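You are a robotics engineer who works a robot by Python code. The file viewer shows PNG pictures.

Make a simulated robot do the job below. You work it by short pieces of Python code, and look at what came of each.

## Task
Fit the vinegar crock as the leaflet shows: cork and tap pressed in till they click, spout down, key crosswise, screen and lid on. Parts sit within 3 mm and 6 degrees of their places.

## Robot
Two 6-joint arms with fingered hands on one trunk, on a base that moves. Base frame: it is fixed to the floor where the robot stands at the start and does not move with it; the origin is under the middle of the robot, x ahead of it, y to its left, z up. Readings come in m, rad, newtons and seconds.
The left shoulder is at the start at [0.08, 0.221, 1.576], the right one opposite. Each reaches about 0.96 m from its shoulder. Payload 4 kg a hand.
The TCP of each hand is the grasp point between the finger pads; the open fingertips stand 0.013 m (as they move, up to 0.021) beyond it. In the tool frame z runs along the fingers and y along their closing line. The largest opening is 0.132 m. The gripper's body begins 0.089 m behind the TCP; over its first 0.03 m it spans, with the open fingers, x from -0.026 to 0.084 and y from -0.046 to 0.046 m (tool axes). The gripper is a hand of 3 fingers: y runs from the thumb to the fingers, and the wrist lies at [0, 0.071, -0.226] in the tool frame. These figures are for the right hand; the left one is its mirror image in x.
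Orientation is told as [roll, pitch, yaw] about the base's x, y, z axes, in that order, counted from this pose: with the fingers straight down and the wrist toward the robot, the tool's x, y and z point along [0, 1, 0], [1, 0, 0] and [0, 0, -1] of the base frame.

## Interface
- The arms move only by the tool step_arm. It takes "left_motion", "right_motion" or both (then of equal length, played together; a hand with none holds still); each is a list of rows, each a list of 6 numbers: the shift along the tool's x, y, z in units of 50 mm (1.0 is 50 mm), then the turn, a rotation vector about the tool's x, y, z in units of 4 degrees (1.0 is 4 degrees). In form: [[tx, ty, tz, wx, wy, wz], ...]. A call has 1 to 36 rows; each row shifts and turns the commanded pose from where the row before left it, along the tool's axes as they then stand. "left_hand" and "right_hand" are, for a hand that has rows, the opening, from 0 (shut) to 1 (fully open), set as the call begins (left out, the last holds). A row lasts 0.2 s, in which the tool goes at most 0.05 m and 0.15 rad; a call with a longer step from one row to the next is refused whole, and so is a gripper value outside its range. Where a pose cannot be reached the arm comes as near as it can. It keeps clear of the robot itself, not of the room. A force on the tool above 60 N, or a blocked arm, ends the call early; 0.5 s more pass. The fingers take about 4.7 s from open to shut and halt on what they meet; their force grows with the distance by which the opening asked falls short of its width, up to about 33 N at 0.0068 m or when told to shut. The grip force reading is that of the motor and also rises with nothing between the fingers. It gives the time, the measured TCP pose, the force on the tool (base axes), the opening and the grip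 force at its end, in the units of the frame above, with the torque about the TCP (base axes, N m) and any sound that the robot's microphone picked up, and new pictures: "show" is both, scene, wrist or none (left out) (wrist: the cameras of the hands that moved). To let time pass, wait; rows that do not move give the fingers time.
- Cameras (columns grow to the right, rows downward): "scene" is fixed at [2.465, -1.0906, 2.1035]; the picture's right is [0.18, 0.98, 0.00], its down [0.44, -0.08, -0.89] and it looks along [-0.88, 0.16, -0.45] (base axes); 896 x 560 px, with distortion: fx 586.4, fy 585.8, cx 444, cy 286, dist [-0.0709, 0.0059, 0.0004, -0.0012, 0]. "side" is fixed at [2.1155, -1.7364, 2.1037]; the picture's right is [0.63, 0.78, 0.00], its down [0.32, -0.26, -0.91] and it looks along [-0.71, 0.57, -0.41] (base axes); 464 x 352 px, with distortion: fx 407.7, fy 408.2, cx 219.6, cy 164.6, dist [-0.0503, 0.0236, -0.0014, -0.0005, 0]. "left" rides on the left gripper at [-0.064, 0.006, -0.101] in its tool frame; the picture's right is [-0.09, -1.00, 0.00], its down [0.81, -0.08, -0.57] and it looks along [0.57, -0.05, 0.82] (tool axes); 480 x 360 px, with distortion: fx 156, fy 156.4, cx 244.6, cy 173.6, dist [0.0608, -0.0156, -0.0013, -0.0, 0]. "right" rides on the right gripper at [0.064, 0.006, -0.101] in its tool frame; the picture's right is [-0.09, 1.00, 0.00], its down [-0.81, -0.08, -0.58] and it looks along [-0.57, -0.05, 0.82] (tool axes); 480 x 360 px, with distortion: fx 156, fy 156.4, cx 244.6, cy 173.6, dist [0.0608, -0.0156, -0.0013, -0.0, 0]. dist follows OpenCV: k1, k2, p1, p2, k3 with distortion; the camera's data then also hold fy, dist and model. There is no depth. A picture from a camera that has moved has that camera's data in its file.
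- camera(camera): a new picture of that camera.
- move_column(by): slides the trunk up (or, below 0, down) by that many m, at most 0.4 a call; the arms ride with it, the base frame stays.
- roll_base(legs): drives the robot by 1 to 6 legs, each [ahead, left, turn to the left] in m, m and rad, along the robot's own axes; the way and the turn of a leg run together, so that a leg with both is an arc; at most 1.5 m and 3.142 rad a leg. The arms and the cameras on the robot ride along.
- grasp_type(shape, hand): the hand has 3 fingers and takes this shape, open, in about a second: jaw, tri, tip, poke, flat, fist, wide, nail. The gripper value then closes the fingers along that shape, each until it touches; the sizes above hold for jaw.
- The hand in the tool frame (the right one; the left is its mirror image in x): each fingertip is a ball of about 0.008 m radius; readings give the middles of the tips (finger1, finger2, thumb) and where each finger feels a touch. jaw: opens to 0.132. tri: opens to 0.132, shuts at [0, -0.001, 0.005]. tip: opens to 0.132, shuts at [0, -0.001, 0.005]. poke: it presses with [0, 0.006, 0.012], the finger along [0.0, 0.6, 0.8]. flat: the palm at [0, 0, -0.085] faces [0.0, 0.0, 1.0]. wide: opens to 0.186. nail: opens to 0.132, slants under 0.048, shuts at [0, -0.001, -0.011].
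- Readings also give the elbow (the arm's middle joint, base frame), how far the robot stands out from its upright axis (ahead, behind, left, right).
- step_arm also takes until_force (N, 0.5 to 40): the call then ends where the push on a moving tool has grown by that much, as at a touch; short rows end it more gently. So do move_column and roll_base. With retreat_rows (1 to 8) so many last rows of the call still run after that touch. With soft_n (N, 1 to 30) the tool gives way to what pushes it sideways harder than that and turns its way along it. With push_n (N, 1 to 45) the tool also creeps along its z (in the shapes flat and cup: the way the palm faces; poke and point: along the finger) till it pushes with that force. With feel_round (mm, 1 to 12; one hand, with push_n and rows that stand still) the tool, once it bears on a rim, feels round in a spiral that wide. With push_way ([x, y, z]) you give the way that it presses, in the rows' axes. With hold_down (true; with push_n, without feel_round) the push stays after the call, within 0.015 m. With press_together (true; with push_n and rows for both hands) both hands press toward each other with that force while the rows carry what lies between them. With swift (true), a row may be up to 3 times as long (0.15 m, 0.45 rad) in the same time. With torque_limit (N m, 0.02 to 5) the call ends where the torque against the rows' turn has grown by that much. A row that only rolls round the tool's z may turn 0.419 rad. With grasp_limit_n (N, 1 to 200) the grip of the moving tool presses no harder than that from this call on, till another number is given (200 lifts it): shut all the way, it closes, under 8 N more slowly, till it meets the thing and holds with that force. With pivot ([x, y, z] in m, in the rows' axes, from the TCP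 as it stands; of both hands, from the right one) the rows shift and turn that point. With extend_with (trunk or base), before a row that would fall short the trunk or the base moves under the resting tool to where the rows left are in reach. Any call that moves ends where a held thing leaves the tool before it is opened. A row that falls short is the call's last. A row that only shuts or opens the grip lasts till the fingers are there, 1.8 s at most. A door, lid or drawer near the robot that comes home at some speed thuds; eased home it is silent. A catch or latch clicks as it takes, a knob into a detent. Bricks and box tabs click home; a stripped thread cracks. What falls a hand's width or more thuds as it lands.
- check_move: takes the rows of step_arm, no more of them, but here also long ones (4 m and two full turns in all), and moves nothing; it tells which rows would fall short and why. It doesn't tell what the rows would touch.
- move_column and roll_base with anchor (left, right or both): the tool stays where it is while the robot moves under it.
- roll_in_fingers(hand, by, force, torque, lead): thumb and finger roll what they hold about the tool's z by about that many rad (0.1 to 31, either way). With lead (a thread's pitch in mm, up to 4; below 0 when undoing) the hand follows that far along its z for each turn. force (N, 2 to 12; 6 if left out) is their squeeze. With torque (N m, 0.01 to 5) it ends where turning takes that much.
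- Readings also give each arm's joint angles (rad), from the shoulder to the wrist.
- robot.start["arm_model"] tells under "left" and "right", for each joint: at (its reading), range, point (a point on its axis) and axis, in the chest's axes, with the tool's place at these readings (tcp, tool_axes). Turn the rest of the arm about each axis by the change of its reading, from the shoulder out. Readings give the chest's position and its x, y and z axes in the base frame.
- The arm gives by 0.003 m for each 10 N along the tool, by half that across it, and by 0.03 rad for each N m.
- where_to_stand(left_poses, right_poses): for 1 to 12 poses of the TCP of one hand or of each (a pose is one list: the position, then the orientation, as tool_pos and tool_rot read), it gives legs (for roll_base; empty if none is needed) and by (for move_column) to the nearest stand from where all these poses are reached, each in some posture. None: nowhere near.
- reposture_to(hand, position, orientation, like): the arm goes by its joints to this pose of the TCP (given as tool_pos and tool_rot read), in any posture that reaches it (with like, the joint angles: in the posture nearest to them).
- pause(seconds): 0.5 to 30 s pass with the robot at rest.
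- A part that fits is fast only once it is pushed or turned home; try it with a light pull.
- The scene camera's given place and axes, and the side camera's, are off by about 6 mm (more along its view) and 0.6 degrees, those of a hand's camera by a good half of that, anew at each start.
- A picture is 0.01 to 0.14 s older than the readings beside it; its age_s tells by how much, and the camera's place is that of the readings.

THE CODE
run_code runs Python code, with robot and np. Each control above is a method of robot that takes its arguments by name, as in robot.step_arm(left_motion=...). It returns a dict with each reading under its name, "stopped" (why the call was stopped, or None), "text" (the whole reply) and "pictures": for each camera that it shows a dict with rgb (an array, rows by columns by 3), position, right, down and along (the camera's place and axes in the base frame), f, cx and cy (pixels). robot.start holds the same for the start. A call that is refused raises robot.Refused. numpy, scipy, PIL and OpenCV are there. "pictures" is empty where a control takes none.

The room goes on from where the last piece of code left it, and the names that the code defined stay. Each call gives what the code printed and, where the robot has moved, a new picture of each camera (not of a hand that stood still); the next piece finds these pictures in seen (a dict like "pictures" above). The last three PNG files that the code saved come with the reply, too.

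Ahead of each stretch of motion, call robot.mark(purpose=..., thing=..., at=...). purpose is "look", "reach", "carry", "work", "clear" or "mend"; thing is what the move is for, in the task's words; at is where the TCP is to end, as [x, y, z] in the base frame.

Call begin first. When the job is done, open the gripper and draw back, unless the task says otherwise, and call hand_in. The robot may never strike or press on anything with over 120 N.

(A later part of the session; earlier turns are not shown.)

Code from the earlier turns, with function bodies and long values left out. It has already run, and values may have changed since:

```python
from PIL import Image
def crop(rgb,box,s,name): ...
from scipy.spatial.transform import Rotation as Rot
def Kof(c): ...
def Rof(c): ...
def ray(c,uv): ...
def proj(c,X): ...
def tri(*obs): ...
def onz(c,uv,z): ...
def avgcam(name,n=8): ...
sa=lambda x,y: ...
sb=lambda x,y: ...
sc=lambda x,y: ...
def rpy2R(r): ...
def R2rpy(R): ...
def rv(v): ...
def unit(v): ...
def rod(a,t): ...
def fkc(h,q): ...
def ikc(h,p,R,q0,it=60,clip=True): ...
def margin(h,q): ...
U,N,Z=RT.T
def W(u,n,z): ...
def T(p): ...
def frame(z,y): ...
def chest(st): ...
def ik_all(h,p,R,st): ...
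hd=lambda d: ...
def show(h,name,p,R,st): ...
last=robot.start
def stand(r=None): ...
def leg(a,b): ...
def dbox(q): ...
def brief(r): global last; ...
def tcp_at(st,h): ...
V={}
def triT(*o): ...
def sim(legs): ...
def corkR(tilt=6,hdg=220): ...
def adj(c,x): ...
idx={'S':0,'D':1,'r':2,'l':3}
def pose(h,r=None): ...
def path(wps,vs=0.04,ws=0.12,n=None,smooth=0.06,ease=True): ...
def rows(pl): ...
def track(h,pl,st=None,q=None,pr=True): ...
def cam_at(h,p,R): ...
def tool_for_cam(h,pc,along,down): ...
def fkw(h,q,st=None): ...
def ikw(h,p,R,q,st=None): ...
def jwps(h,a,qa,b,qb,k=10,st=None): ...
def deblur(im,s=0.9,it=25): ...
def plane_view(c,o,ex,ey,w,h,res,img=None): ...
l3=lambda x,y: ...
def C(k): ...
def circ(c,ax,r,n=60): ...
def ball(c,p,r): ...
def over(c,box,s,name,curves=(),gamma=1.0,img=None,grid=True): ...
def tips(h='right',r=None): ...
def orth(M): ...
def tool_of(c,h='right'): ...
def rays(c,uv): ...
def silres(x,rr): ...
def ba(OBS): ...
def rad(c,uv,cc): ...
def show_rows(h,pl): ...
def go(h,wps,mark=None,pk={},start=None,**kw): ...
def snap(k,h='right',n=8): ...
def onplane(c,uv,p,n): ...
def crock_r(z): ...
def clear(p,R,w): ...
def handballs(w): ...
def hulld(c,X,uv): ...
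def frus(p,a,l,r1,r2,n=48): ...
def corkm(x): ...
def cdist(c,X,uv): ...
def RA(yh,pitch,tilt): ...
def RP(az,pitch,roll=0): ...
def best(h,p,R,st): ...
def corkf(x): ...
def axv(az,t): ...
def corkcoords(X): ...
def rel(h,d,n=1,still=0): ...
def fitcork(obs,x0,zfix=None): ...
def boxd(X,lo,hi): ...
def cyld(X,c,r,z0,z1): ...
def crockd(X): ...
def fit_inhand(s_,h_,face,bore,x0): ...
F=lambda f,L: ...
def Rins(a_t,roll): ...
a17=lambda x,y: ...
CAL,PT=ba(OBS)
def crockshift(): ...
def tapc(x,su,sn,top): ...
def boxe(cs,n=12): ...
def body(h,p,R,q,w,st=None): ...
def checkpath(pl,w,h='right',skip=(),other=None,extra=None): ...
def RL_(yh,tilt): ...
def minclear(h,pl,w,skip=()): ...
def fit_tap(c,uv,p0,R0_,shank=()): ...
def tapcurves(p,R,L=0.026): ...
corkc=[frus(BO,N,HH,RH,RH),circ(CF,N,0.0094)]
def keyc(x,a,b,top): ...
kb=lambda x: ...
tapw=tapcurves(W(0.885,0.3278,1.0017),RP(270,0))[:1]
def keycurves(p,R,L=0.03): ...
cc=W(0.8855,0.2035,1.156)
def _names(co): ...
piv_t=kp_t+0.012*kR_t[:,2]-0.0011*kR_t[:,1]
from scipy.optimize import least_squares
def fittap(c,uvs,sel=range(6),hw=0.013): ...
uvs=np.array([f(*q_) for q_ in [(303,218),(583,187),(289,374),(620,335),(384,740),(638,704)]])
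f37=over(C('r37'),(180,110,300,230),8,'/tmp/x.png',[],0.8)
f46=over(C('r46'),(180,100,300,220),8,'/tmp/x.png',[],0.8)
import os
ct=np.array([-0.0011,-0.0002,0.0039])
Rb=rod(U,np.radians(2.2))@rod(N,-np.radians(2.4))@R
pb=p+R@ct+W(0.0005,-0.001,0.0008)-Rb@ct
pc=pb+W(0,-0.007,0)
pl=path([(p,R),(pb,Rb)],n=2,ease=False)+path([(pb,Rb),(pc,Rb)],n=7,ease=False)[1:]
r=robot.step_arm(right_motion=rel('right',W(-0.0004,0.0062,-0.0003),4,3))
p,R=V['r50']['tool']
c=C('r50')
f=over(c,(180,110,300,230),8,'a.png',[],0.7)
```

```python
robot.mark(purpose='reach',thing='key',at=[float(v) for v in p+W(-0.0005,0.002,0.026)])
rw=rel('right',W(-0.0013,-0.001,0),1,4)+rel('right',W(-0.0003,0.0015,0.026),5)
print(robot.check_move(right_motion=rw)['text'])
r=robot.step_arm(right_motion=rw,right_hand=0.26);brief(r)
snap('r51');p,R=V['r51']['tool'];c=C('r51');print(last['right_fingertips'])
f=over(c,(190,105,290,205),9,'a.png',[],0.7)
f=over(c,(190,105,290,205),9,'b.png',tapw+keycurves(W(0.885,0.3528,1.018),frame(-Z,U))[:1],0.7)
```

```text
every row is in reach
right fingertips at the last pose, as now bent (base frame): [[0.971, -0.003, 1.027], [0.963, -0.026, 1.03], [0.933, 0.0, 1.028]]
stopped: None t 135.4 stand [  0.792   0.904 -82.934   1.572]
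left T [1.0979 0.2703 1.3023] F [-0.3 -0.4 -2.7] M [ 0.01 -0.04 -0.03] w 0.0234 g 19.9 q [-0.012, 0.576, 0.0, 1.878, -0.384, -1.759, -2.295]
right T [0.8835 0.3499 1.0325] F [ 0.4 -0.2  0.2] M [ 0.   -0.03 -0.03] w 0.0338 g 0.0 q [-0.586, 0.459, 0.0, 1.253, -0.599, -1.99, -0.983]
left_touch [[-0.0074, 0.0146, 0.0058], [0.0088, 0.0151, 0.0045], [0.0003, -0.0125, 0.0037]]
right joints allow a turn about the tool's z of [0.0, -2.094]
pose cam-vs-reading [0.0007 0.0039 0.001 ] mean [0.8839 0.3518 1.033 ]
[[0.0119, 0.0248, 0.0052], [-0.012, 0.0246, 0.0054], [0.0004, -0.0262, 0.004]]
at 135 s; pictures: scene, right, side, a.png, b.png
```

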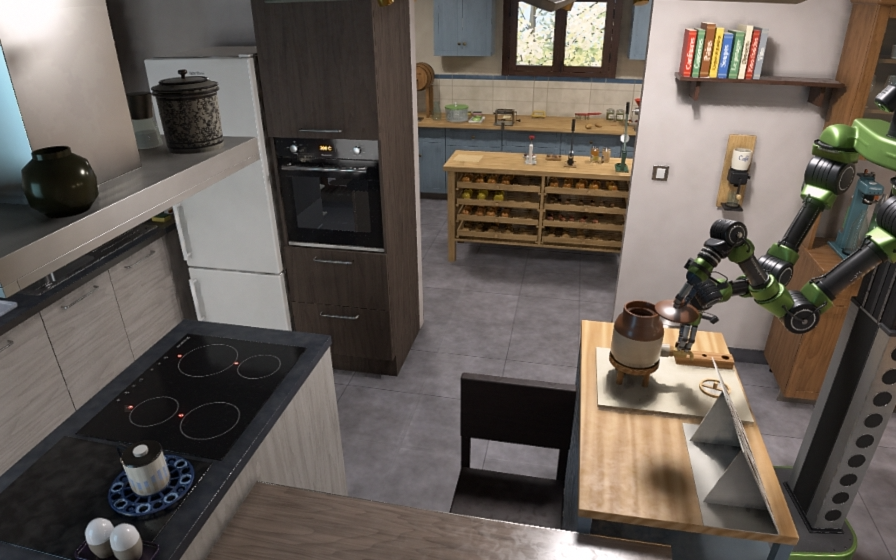

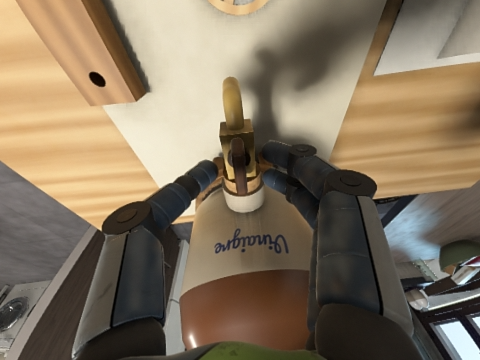

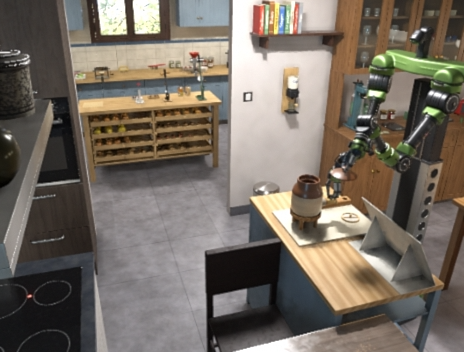

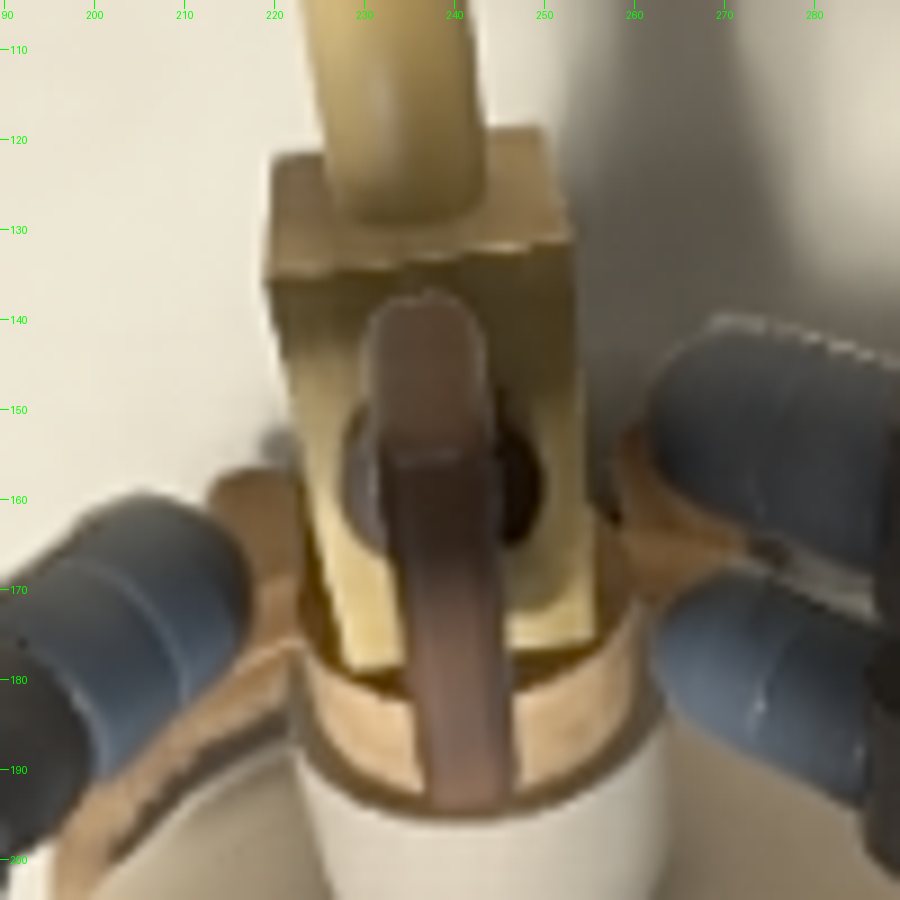

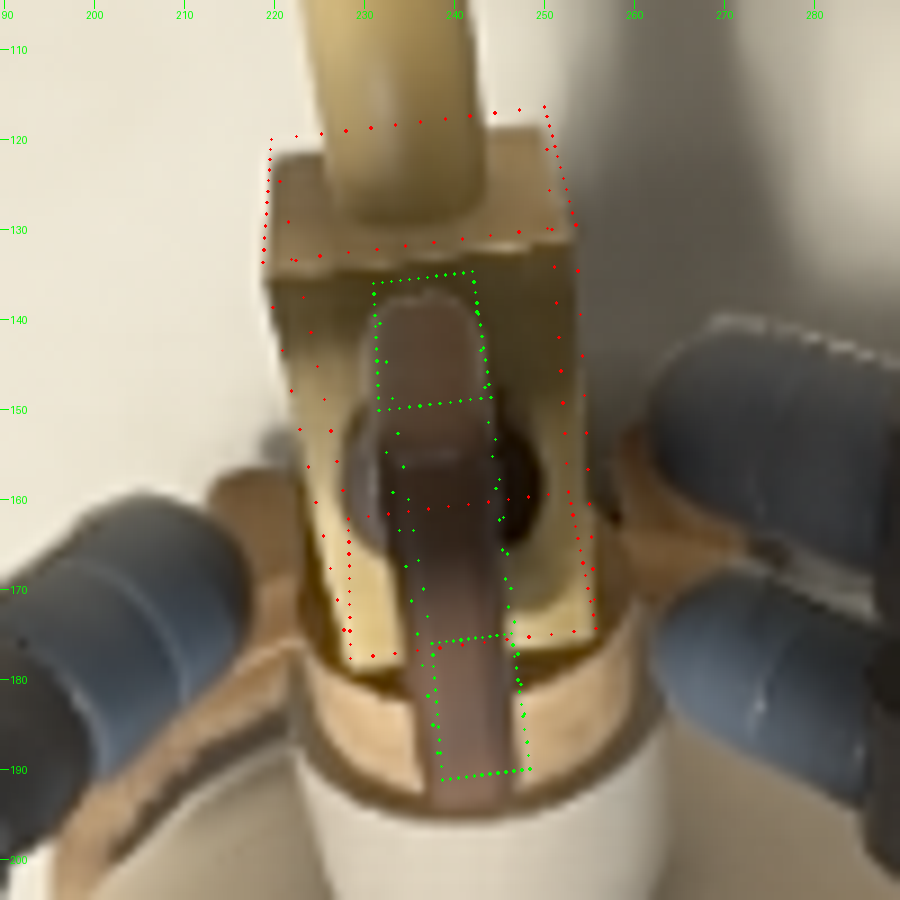

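```python
uvs=np.array([f(*q_) for q_ in [(272,156),(545,125),(264,281),(576,239),(347,673),(597,640)]])
o51=fittap(c,uvs,hw=0.0128);print(o51)
sock_t=R.T@(W(*(o51[0]+[0,0.0026,0.004]))-p);print(sock_t,piv_t)
robot.mark(purpose='reach',thing='key',at=[float(v) for v in p+W(0.0006,0,0)])
r=robot.step_arm(right_motion=rel('right',W(0.0006,0,0),1,9),right_hand=0.0,grasp_limit_n=6);brief(r)
print(T(r['right_mean force']))
snap('r52');p,R=V['r52']['tool'];c=C('r52');print(last['right_fingertips'])
f=over(c,(190,105,290,205),9,'a.png',[],0.7)
```

```text
(array([0.8848, 0.3495, 1.0027]), array([-0.26  ,  0.323 , -0.1629]), array([ 0.07, -0.14, -0.31, -0.27,  0.19, -0.24, -0.13,  0.29,  0.48,
        0.04, -0.29,  0.36]))
[ 0.0039 -0.001   0.026 ] [ 0.004  -0.0009  0.0249]
stopped: None t 138.7 stand [  0.792   0.904 -82.934   1.572]
left T [1.0979 0.2703 1.3023] F [ 0.8  0.1 -1.9] M [-0.03 -0.    0.01] w 0.0237 g 20.0 q [-0.012, 0.576, 0.0, 1.878, -0.384, -1.759, -2.295]
right T [0.8836 0.3518 1.033 ] F [-0.5 -0.2 -0.2] M [ 0.02 -0.02  0.04] w 0.0061 g 6.3 q [-0.586, 0.461, 0.0, 1.25, -0.599, -1.99, -0.981]
left_mean force [-0.01, -0.08, -2.16]
left_touch [[-0.0068, 0.0137, 0.0063], [0.0088, 0.0162, 0.0037], [-0.0002, -0.0132, 0.0034]]
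right_mean force [-0.03, -0.04, 0.18]
right_touch [[0.0112, 0.0053, 0.0045], [-0.0114, 0.0048, 0.0049], [-0.0001, -0.0034, 0.0043]]
right joints allow a turn about the tool's z of [0.0, -2.094]
[-0.0127 -0.0484  0.18  ]
pose cam-vs-reading [ 0.0021 -0.0001  0.0005] mean [0.8846 0.3518 1.0332]
[[0.0119, 0.011, 0.005], [-0.0115, 0.0116, 0.0056], [0.0005, -0.0114, 0.0039]]
at 139 s; pictures: scene, right, side, a.png
```

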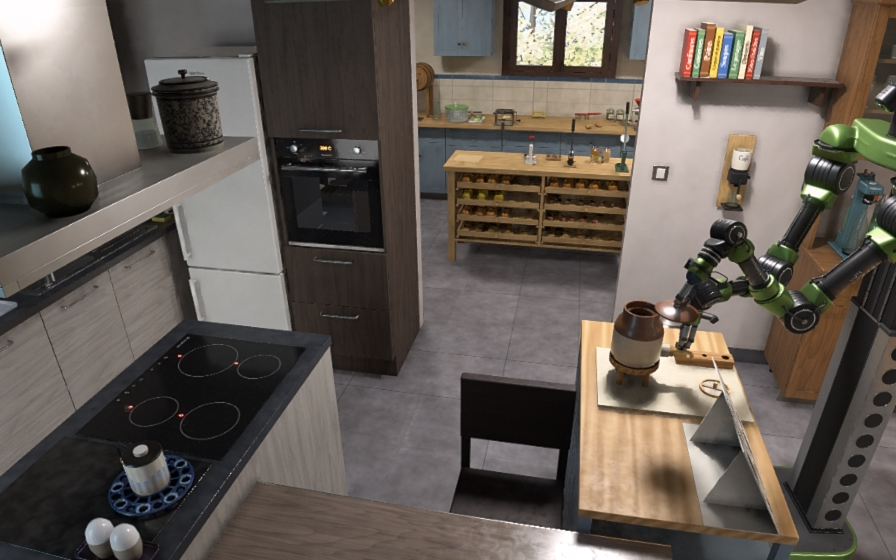

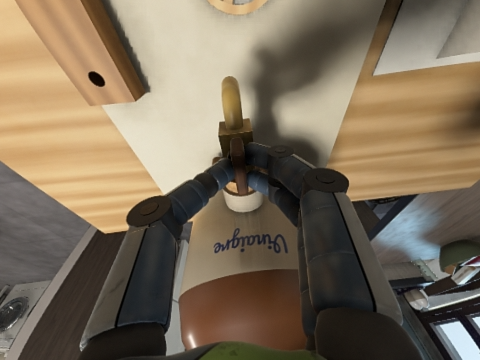

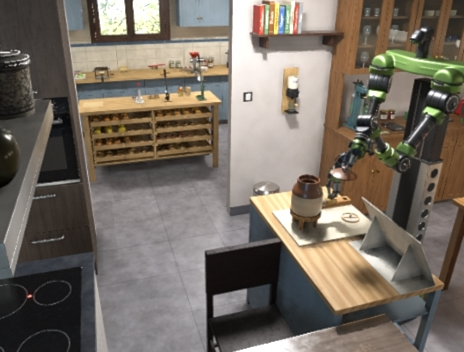

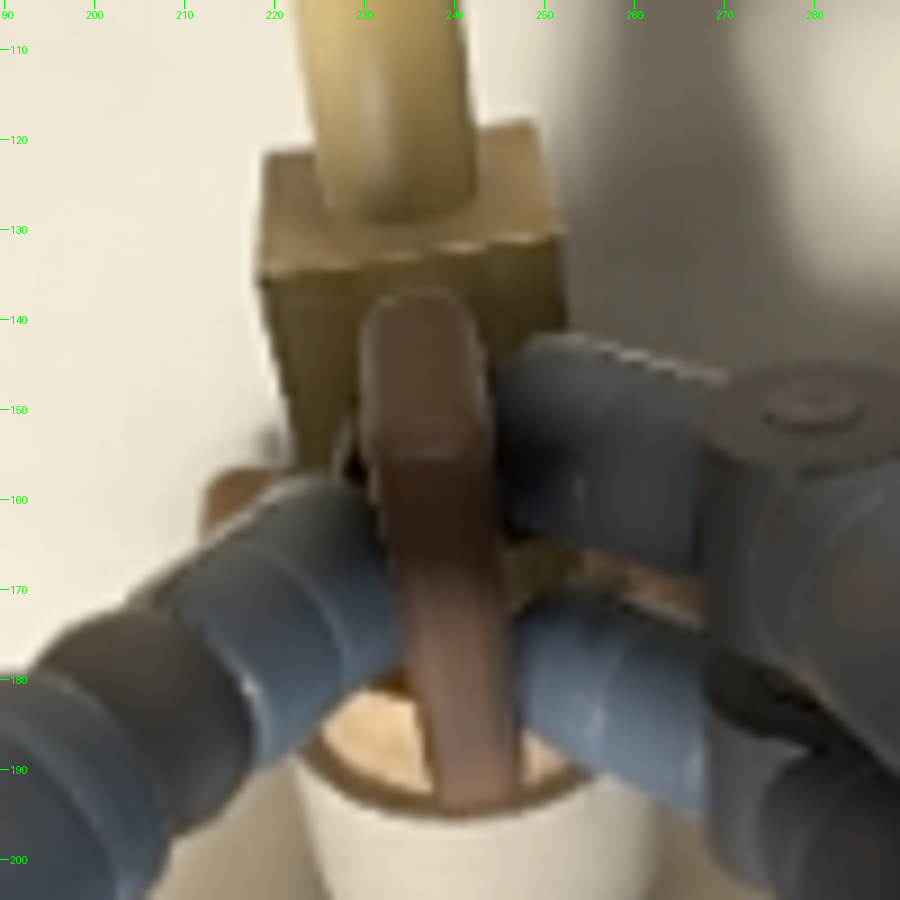

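```python
pa,Ra=V['r52']['tool'];print([np.round(T(Ra[:,i]),3) for i in range(3)])
piv_t=np.array([0.0039,-0.0016,0.026])
piv=pa+Ra@piv_t;print(T(piv))
wp=[]
for a_ in np.linspace(0,90,10)[1:]:
    Rb=rod(Z,np.radians(a_))@Ra;wp.append((piv+W(0,0,0.0012)-Rb@piv_t,Rb))
checkpath([(pa,Ra)]+wp[2::3],0.007,other=('left',[pose('left')],0.024))
r=go('right',wp,('work','key'),dict(n=18,smooth=0),start=(pa,Ra),until_force=3)
snap('r53');p,R=V['r53']['tool'];c=C('r53');print(T(wp[-1][0]),[np.round(T(R[:,i]),3) for i in range(3)])
f=over(c,(170,105,290,205),8,'a.png',[],0.8)
f=over(c,(170,105,290,205),8,'b.png',tapw+corkc+keycurves(W(0.885,0.3528,1.019),frame(-Z,N))[:1],0.8)
```

```text
[array([ 0.008,  0.991, -0.136]), array([0.997, 0.003, 0.074]), array([ 0.074, -0.136, -0.988])]
[0.885  0.3521 1.0069]
0 [0.885 0.352 1.033] [-0.58  0.48  0.    1.21 -0.59 -1.98 -0.97] e0.000 [(0.006, 'tap'), (0.008, 'cork')] arms 0.100
1 [0.885 0.352 1.034] [-0.58  0.38  0.    1.36 -0.64 -1.71 -1.45] e0.000 [(0.007, 'tap'), (0.012, 'cork')] arms 0.104
2 [0.885 0.352 1.034] [-0.54  0.31  0.    1.47 -0.53 -1.43 -1.92] e0.000 [(0.007, 'cork'), (0.007, 'tap')] arms 0.122
3 [0.885 0.352 1.034] [-0.48  0.28  0.    1.52 -0.26 -1.22 -2.47] e0.000 [(0.0, 'crock'), (0.006, 'cork')] arms 0.149
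stopped: None t 142.8 stand [  0.792   0.904 -82.934   1.572]
left T [1.0978 0.2703 1.3023] F [-0.6  0.4 -2.6] M [-0.01  0.01 -0.05] w 0.0237 g 19.8 q [-0.012, 0.576, 0.0, 1.876, -0.384, -1.759, -2.295]
right T [0.8831 0.3517 1.0334] F [ 0.7  1.2 -1. ] M [ 0.01 -0.03 -0.02] w 0.0055 g 6.0 q [-0.485, 0.264, 0.0, 1.545, -0.272, -1.23, -2.468]
left_touch [[-0.0077, 0.0137, 0.0067], [0.0095, 0.0156, 0.0042], [0.0004, -0.0132, 0.0029]]
right_touch [[0.0125, 0.0056, 0.0045], [-0.0116, 0.0053, 0.0051], [0.0, -0.0035, 0.0045]]
right joints allow a turn about the tool's z of [1.396, -0.349]
pose cam-vs-reading [0.0009 0.0009 0.0017] mean [0.8835 0.3521 1.0342]
[0.8853 0.3517 1.0344] [array([-0.992,  0.01 , -0.129]), array([0.   , 0.997, 0.073]), array([ 0.129,  0.072, -0.989])]
at 143 s; pictures: scene, right, side, a.png, b.png
```

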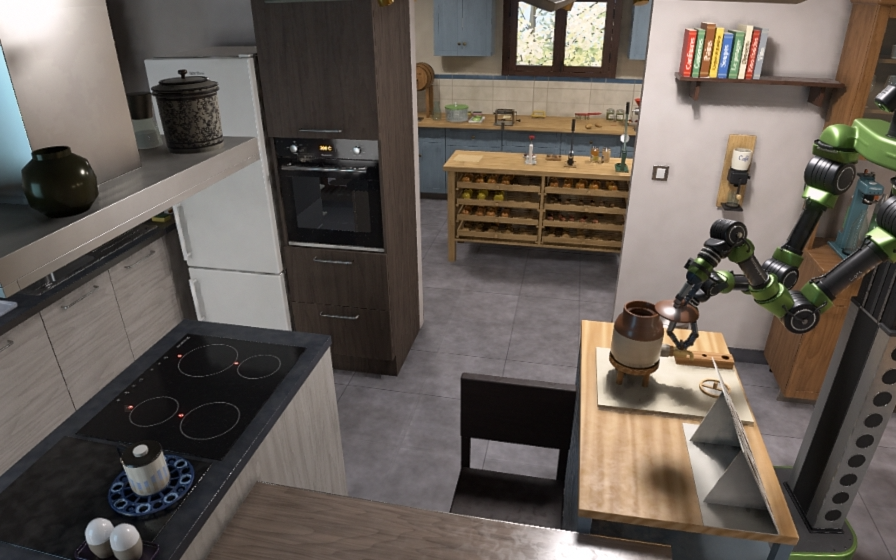

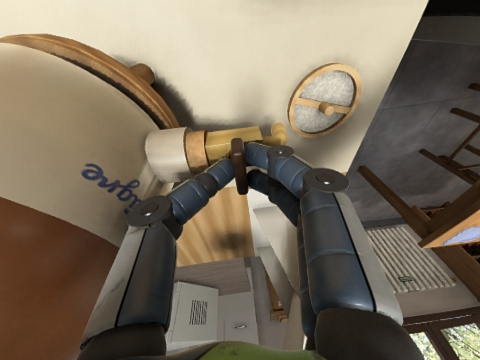

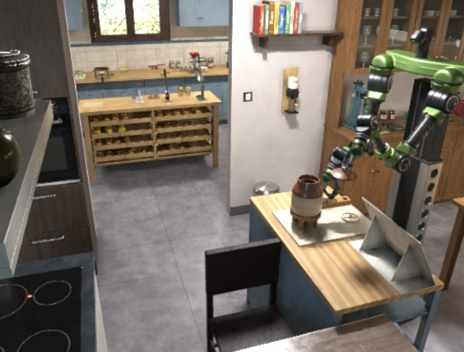

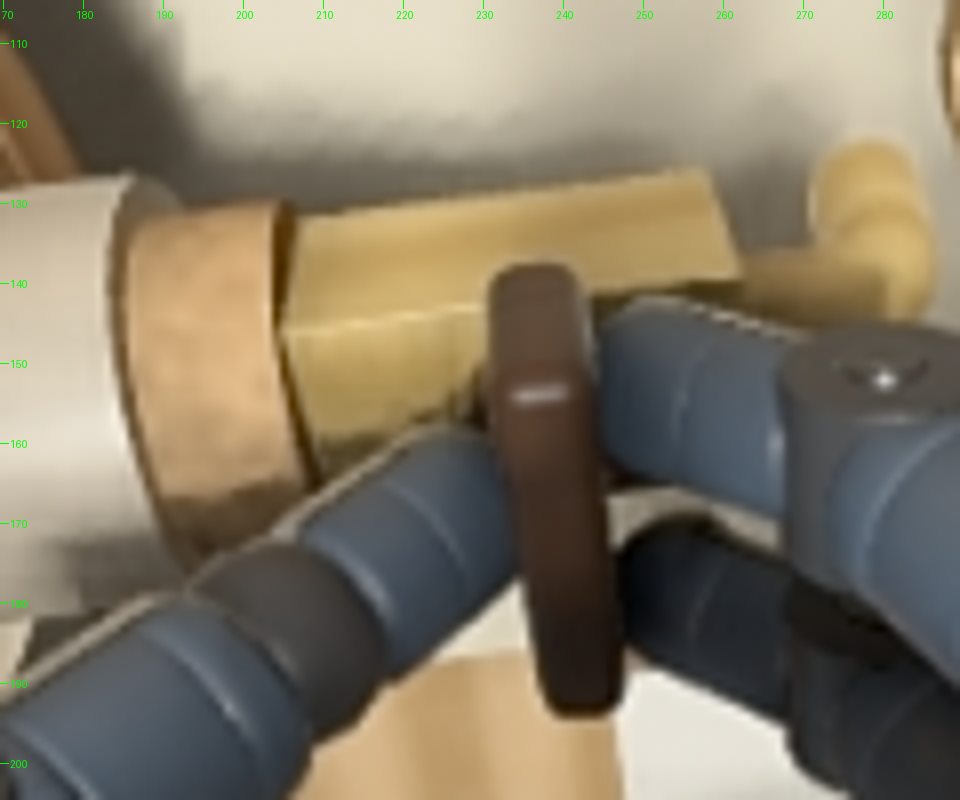

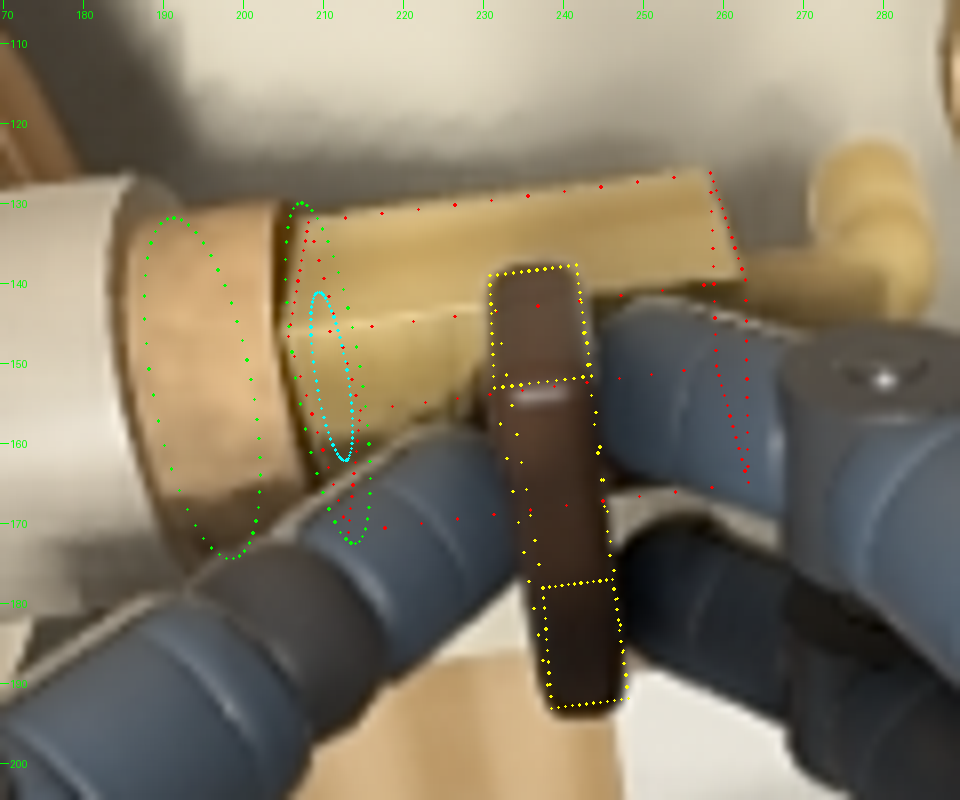

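```python
robot.mark(purpose='clear',thing='key',at=[float(v) for v in p+W(0.0005,0.001,0.03)])
r=robot.step_arm(right_motion=rel('right',W(0.0005,0.0003,-0.0006),1,3)+rel('right',W(0,0.0007,0.006),1)+rel('right',W(0,0,0.026),3),right_hand=0.135);brief(r)
snap('r54');p,R=V['r54']['tool'];c=C('r54')
f=over(c,(180,90,290,190),9,'a.png',[],0.8)
f=over(c,(180,90,290,190),9,'b.png',tapw+corkc+keycurves(W(0.885,0.3528,1.018),frame(-Z,N))[:1],0.8)
S=adj(avgcam('scene',16),CAL[idx['S']]);S54=S
f2=over(S,(648,316,708,366),16,'c.png',[],0.8)
```

```text
stopped: None t 145.9 stand [  0.792   0.904 -82.934   1.572]
left T [1.0977 0.2702 1.3023] F [-0.9  0.3 -3.1] M [ 0.01  0.01 -0.04] w 0.0228 g 20.7 q [-0.012, 0.576, 0.0, 1.876, -0.384, -1.759, -2.295]
right T [0.884  0.3514 1.0666] F [-0.8  1.1 -0.8] M [ 0.   -0.03  0.01] w 0.0165 g 0.1 q [-0.487, 0.276, 0.0, 1.621, -0.265, -1.314, -2.491]
left_touch [[-0.0077, 0.0134, 0.0063], [0.0093, 0.0151, 0.0045], [-0.0001, -0.0131, 0.0038]]
right joints allow a turn about the tool's z of [1.222, -0.349]
pose cam-vs-reading [-0.0009  0.0005 -0.0008] mean [0.8835 0.3517 1.0662]
at 146 s; pictures: scene, right, side, a.png, b.png, c.png
```

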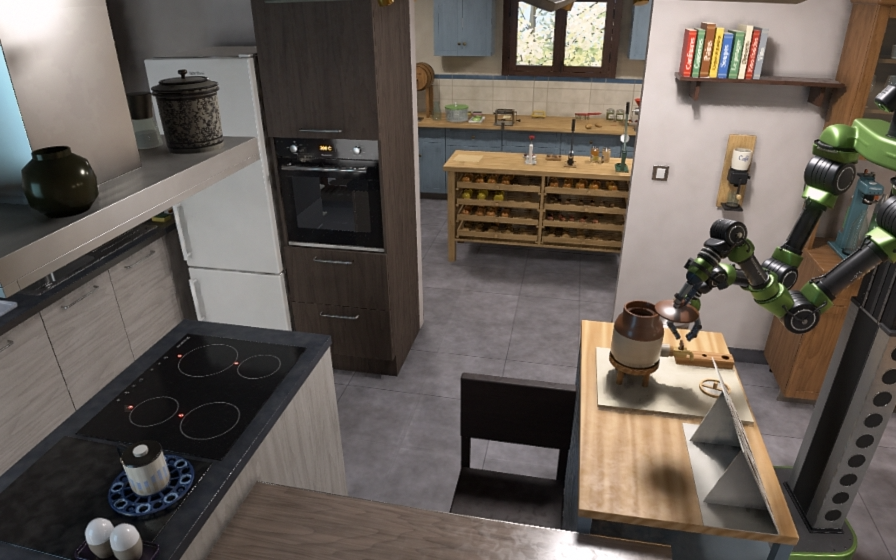

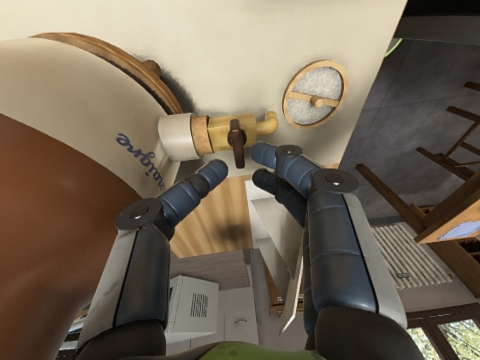

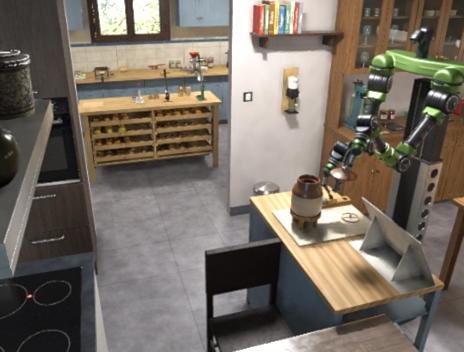

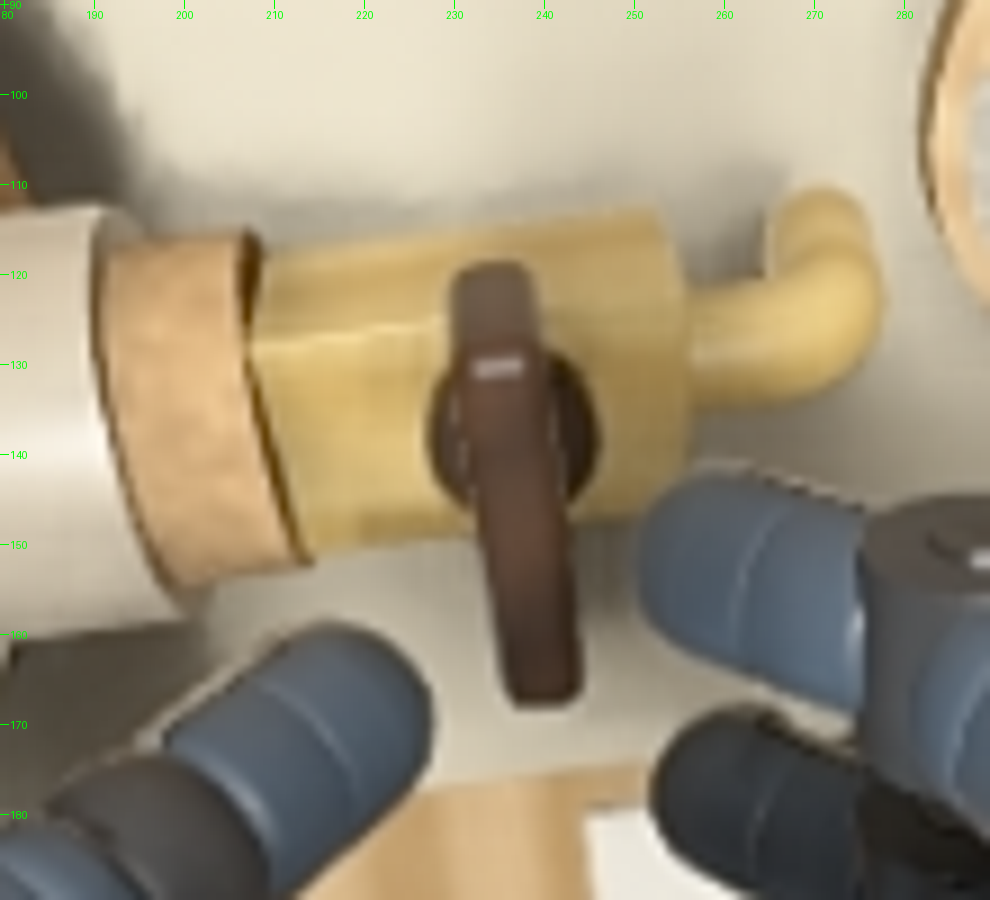

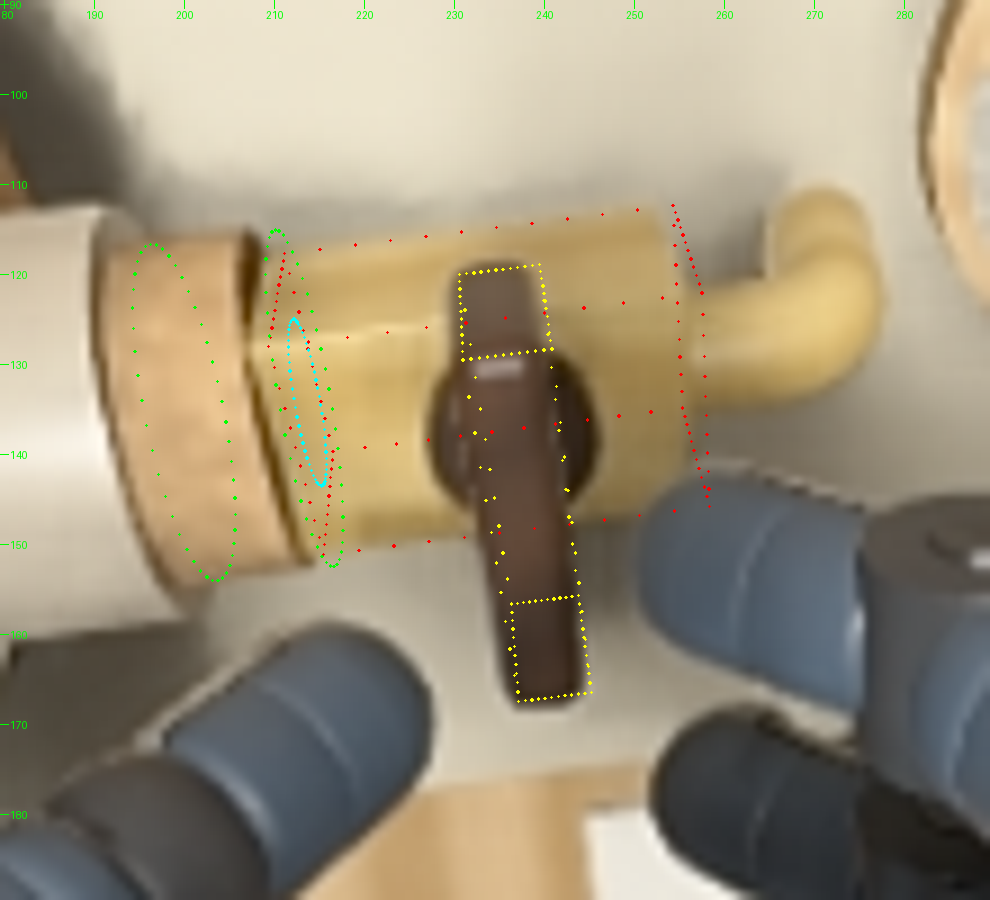

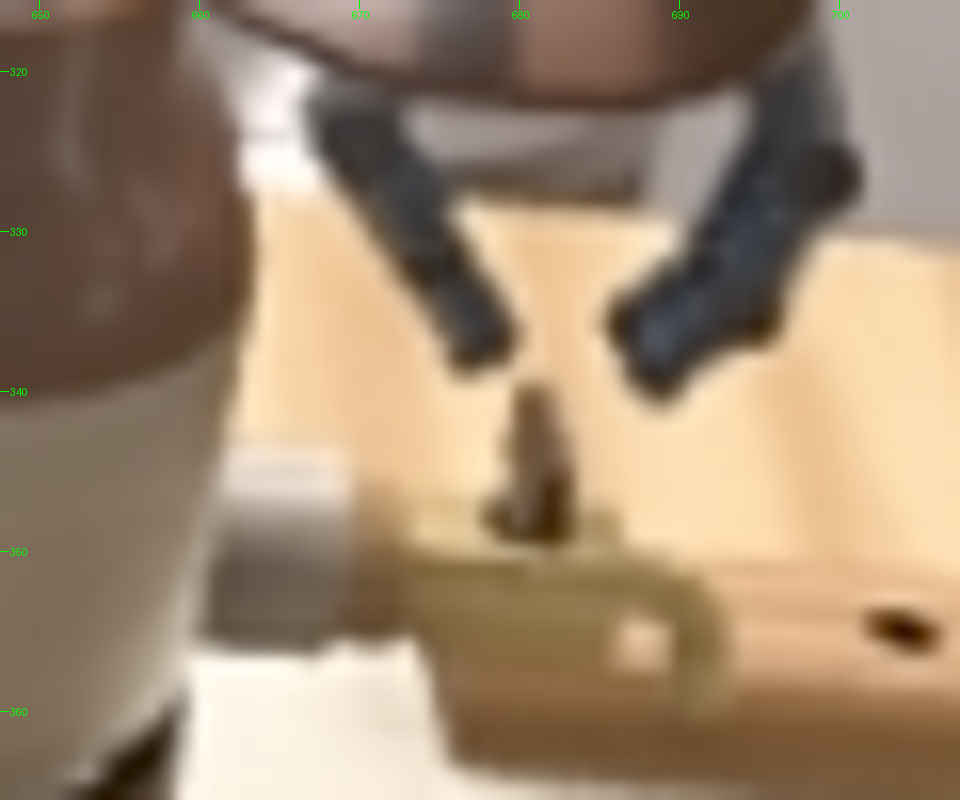

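```python
SC=W(0.905,0.486,0.903)
def mont(keys,P,half,curves,name,size=450,gamma=1.0,cols=3):
    ims=[];fs=[]
    for k in keys:
        c=(V[k] if k[0]=='l' else C(k)) if isinstance(k,str) else k
        uv=proj(c,np.array([P]))[0];hs=int(half*c['f']/np.linalg.norm(P-c['position'])*(1.0+0.5*((uv[0]-c['cx'])**2+(uv[1]-c['cy'])**2)/c['f']**2))
        bx=(int(uv[0])-hs,int(uv[1])-hs,int(uv[0])+hs,int(uv[1])+hs)
        fs.append(over(c,bx,size/(2*hs),name,curves,gamma,grid=False));ims.append(Image.open(name).copy())
    M=Image.new('RGB',(size*min(cols,len(ims)),size*((len(ims)+cols-1)//cols)))
    for i,im in enumerate(ims): M.paste(im,((i%cols)*size,(i//cols)*size))
    M.save(name)
    return [(lambda x,y,i=i:fs[i](x-(i%cols)*size,y-(i//cols)*size)) for i in range(len(ims))]
ks=['r33','r34','r39','r40','r45','r53']
fs=mont(ks,SC-0.01*Z,0.06,[],'a.png')
mont(ks,SC-0.01*Z,0.06,[circ(SC,Z,0.0075),circ(W(0.905,0.486,0.882),Z,0.049)],'b.png');
```

```text
at 146 s; pictures: a.png, b.png
```

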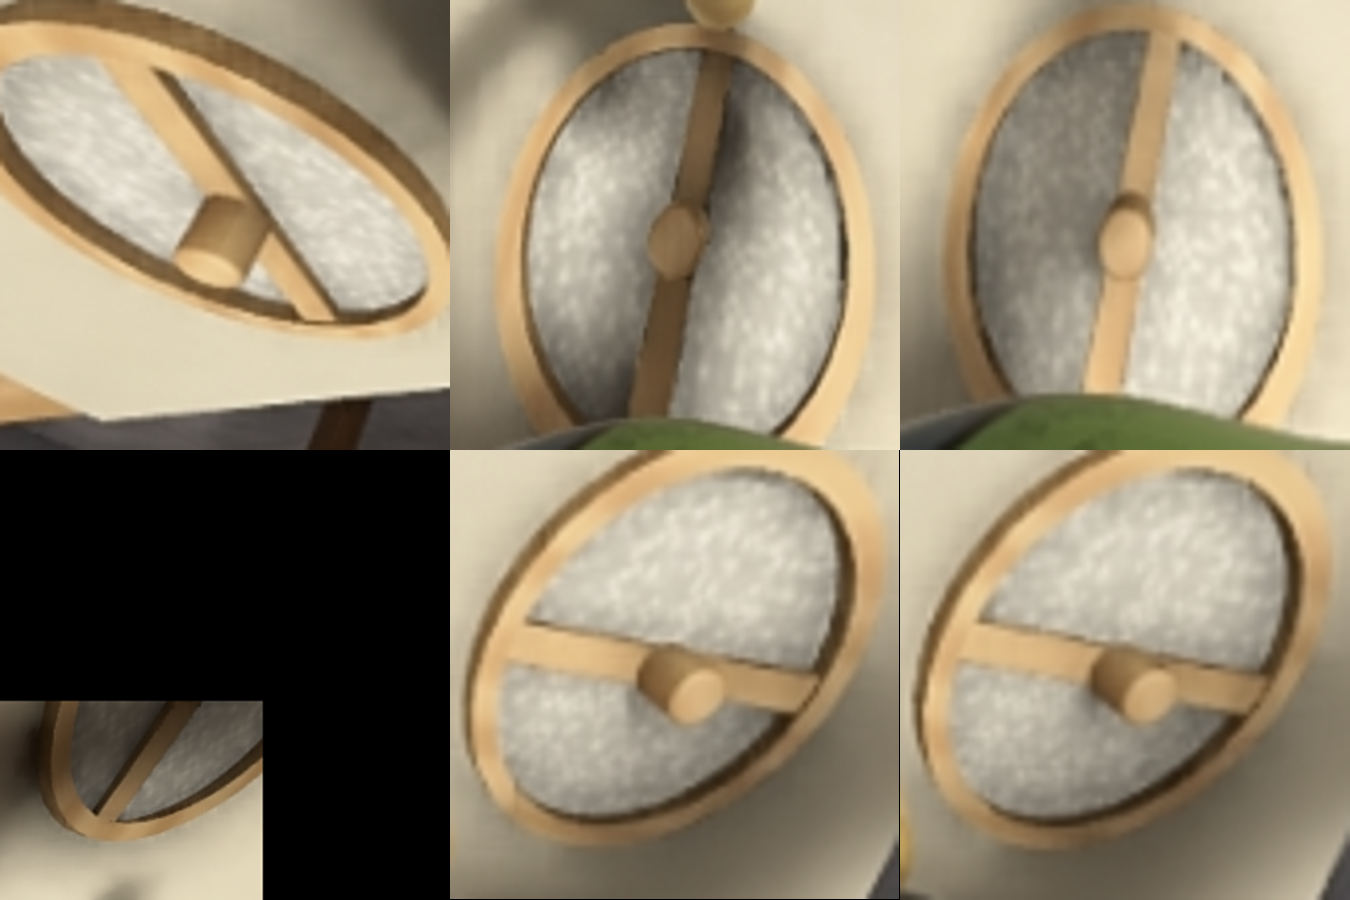

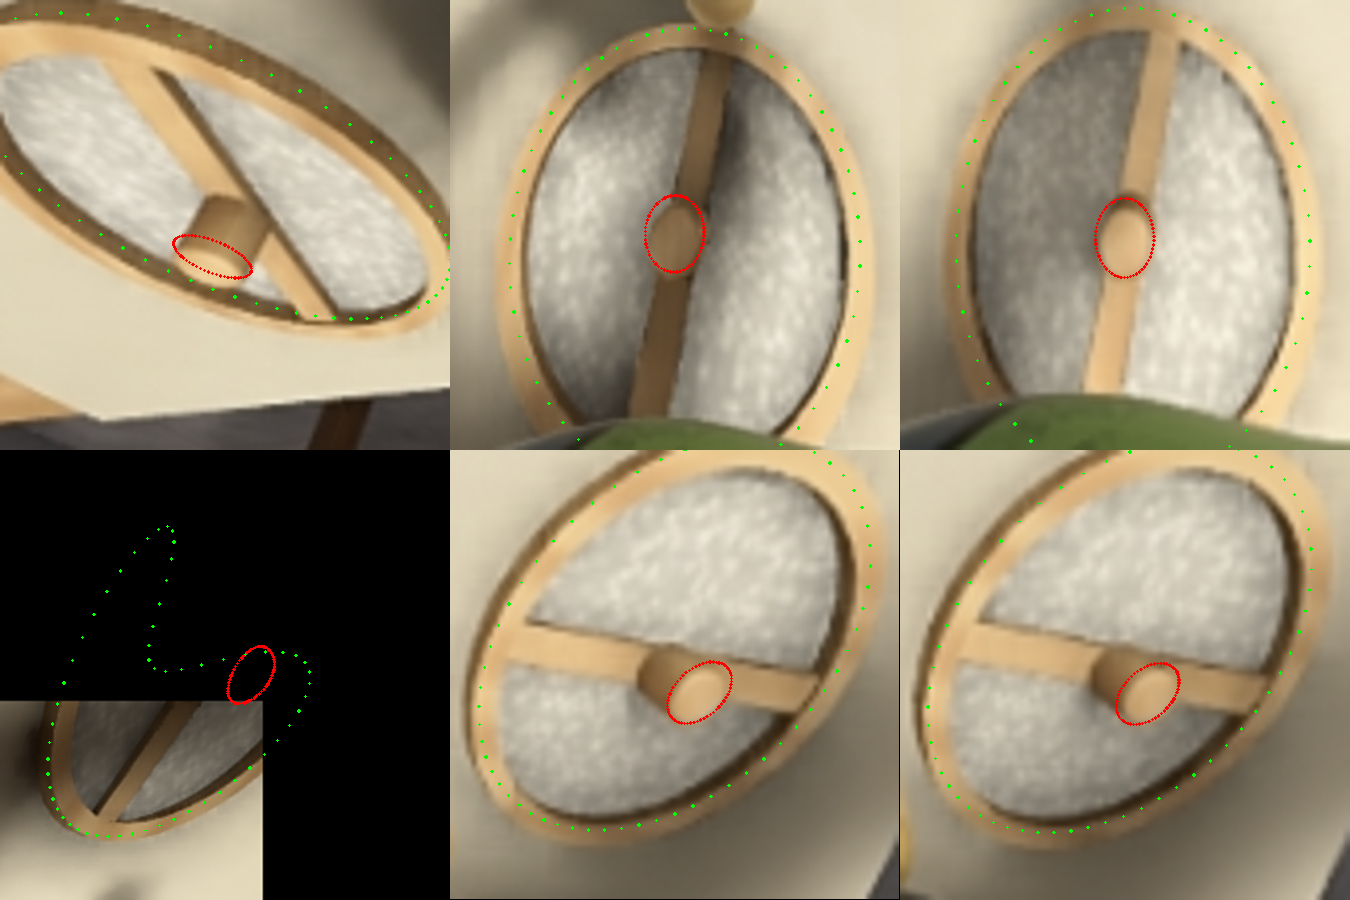

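```python
obs=[(C('r33'),fs[0](208,268)),(C('r34'),fs[1](673,243)),(C('r39'),fs[2](1125,243)),(C('r45'),fs[4](697,696)),(C('r53'),fs[5](1148,698))]
print(triT(*obs))
def fitcirc(obs,x0):
    def res(x):
        o=[]
        for c_,uv in obs:
            P=T(onz(c_,uv,x[2]));o.append((np.linalg.norm(P[:2]-x[:2])-x[3])*abs(ray(c_,uv)[1][2]/np.linalg.norm(ray(c_,uv)[1]))**0.5)
        return np.array(o)*1000
    s=least_squares(res,x0);return s.x,np.round(s.fun,1)
# inner top edge of the ring
ob=[(C('r33'),fs[0](*q_)) for q_ in [(60,55),(230,95),(350,175),(425,285),(370,323),(240,305),(100,240)]]+[(C('r34'),fs[1](*q_)) for q_ in [(670,47),(570,108),(522,260),(555,405),(848,280),(812,130)]]+[(C('r39'),fs[2](*q_)) for q_ in [(1120,29),(1020,90),(967,240),(1296,260),(1262,112)]]+[(C('r45'),fs[4](*q_)) for q_ in [(610,520),(750,466),(857,560),(760,760),(600,824),(499,720)]]
print(fitcirc(ob,[0.905,0.486,0.885,0.045]))
ob=[(C('r33'),fs[0](*q_)) for q_ in [(60,22),(230,66),(350,143),(360,339),(240,320),(100,254)]]+[(C('r34'),fs[1](*q_)) for q_ in [(670,24),(552,100),(496,270),(522,405),(874,280),(835,120)]]+[(C('r39'),fs[2](*q_)) for q_ in [(1130,4),(1000,83),(943,240),(1323,260),(1285,105)]]+[(C('r45'),fs[4](*q_)) for q_ in [(600,502),(886,560),(775,778),(600,847),(472,720)]]
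print(fitcirc(ob,[0.905,0.486,0.885,0.05]))
for k in V:
    if k[0] in 'rl':
        c_=V[k];uv=proj(c_,np.array([cc]))[0]
        if (cc-c_['position'])@c_['along']>0 and 0<uv[0]<480 and 0<uv[1]<360 and c_['position'][2]>1.17: print(k,np.round(uv),np.round(T(c_['position']),2))
```

```text
(array([0.9053, 0.4863, 0.9048]), [0.0013, 0.0014, 0.0006, 0.0016, 0.0009])
(array([0.9048, 0.4861, 0.8881, 0.0441]), array([-0.1, -0.6, -2.8, -0.2,  0.5, -0.7, -1.1, -0.5, -0.2, -0.3,  1.8,
        1.1, -0.7,  0. , -0.2,  0.6,  0.5,  0.8,  1.3,  0.4, -1. , -0.9,
        0. ,  1.2]))
(array([0.9049, 0.4867, 0.8877, 0.051 ]), array([ 0. ,  0.7, -1.2,  0.8,  0.9, -1.5, -0.4, -0.9, -0.3,  0.5,  0.5,
       -0.2, -0.2, -1. ,  0.3,  0.5,  0.6, -0.3, -2.1,  0.8,  0.8,  1.9]))
r26 [247.  88.] [0.9  0.47 1.18]
l30 [158. 178.] [1.14 0.35 1.32]
l34 [157. 179.] [1.14 0.35 1.32]
l35 [157. 179.] [1.14 0.35 1.32]
l36 [159. 179.] [1.14 0.36 1.32]
l37 [157. 179.] [1.14 0.35 1.32]
l38 [158. 179.] [1.14 0.35 1.32]
l39 [168. 155.] [1.14 0.35 1.38]
l43 [168. 154.] [1.14 0.35 1.38]
l46 [168. 154.] [1.14 0.35 1.38]
at 146 s; pictures: none, as the robot has not moved
```

```python
D=adj(avgcam('side',16),CAL[idx['D']])
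ks=['l34','l46',S54,'r26']
fs=mont(ks,cc,0.07,[],'a.png',size=560,gamma=0.6,cols=2)
mont(ks,cc,0.07,[circ(cc,Z,0.06),circ(cc,Z,0.052),circ(cc-0.02*Z,Z,0.052),circ(cc-0.02*Z,Z,0.045)],'b.png',size=560,gamma=0.6,cols=2);
```

```text
at 146 s; pictures: a.png, b.png
```

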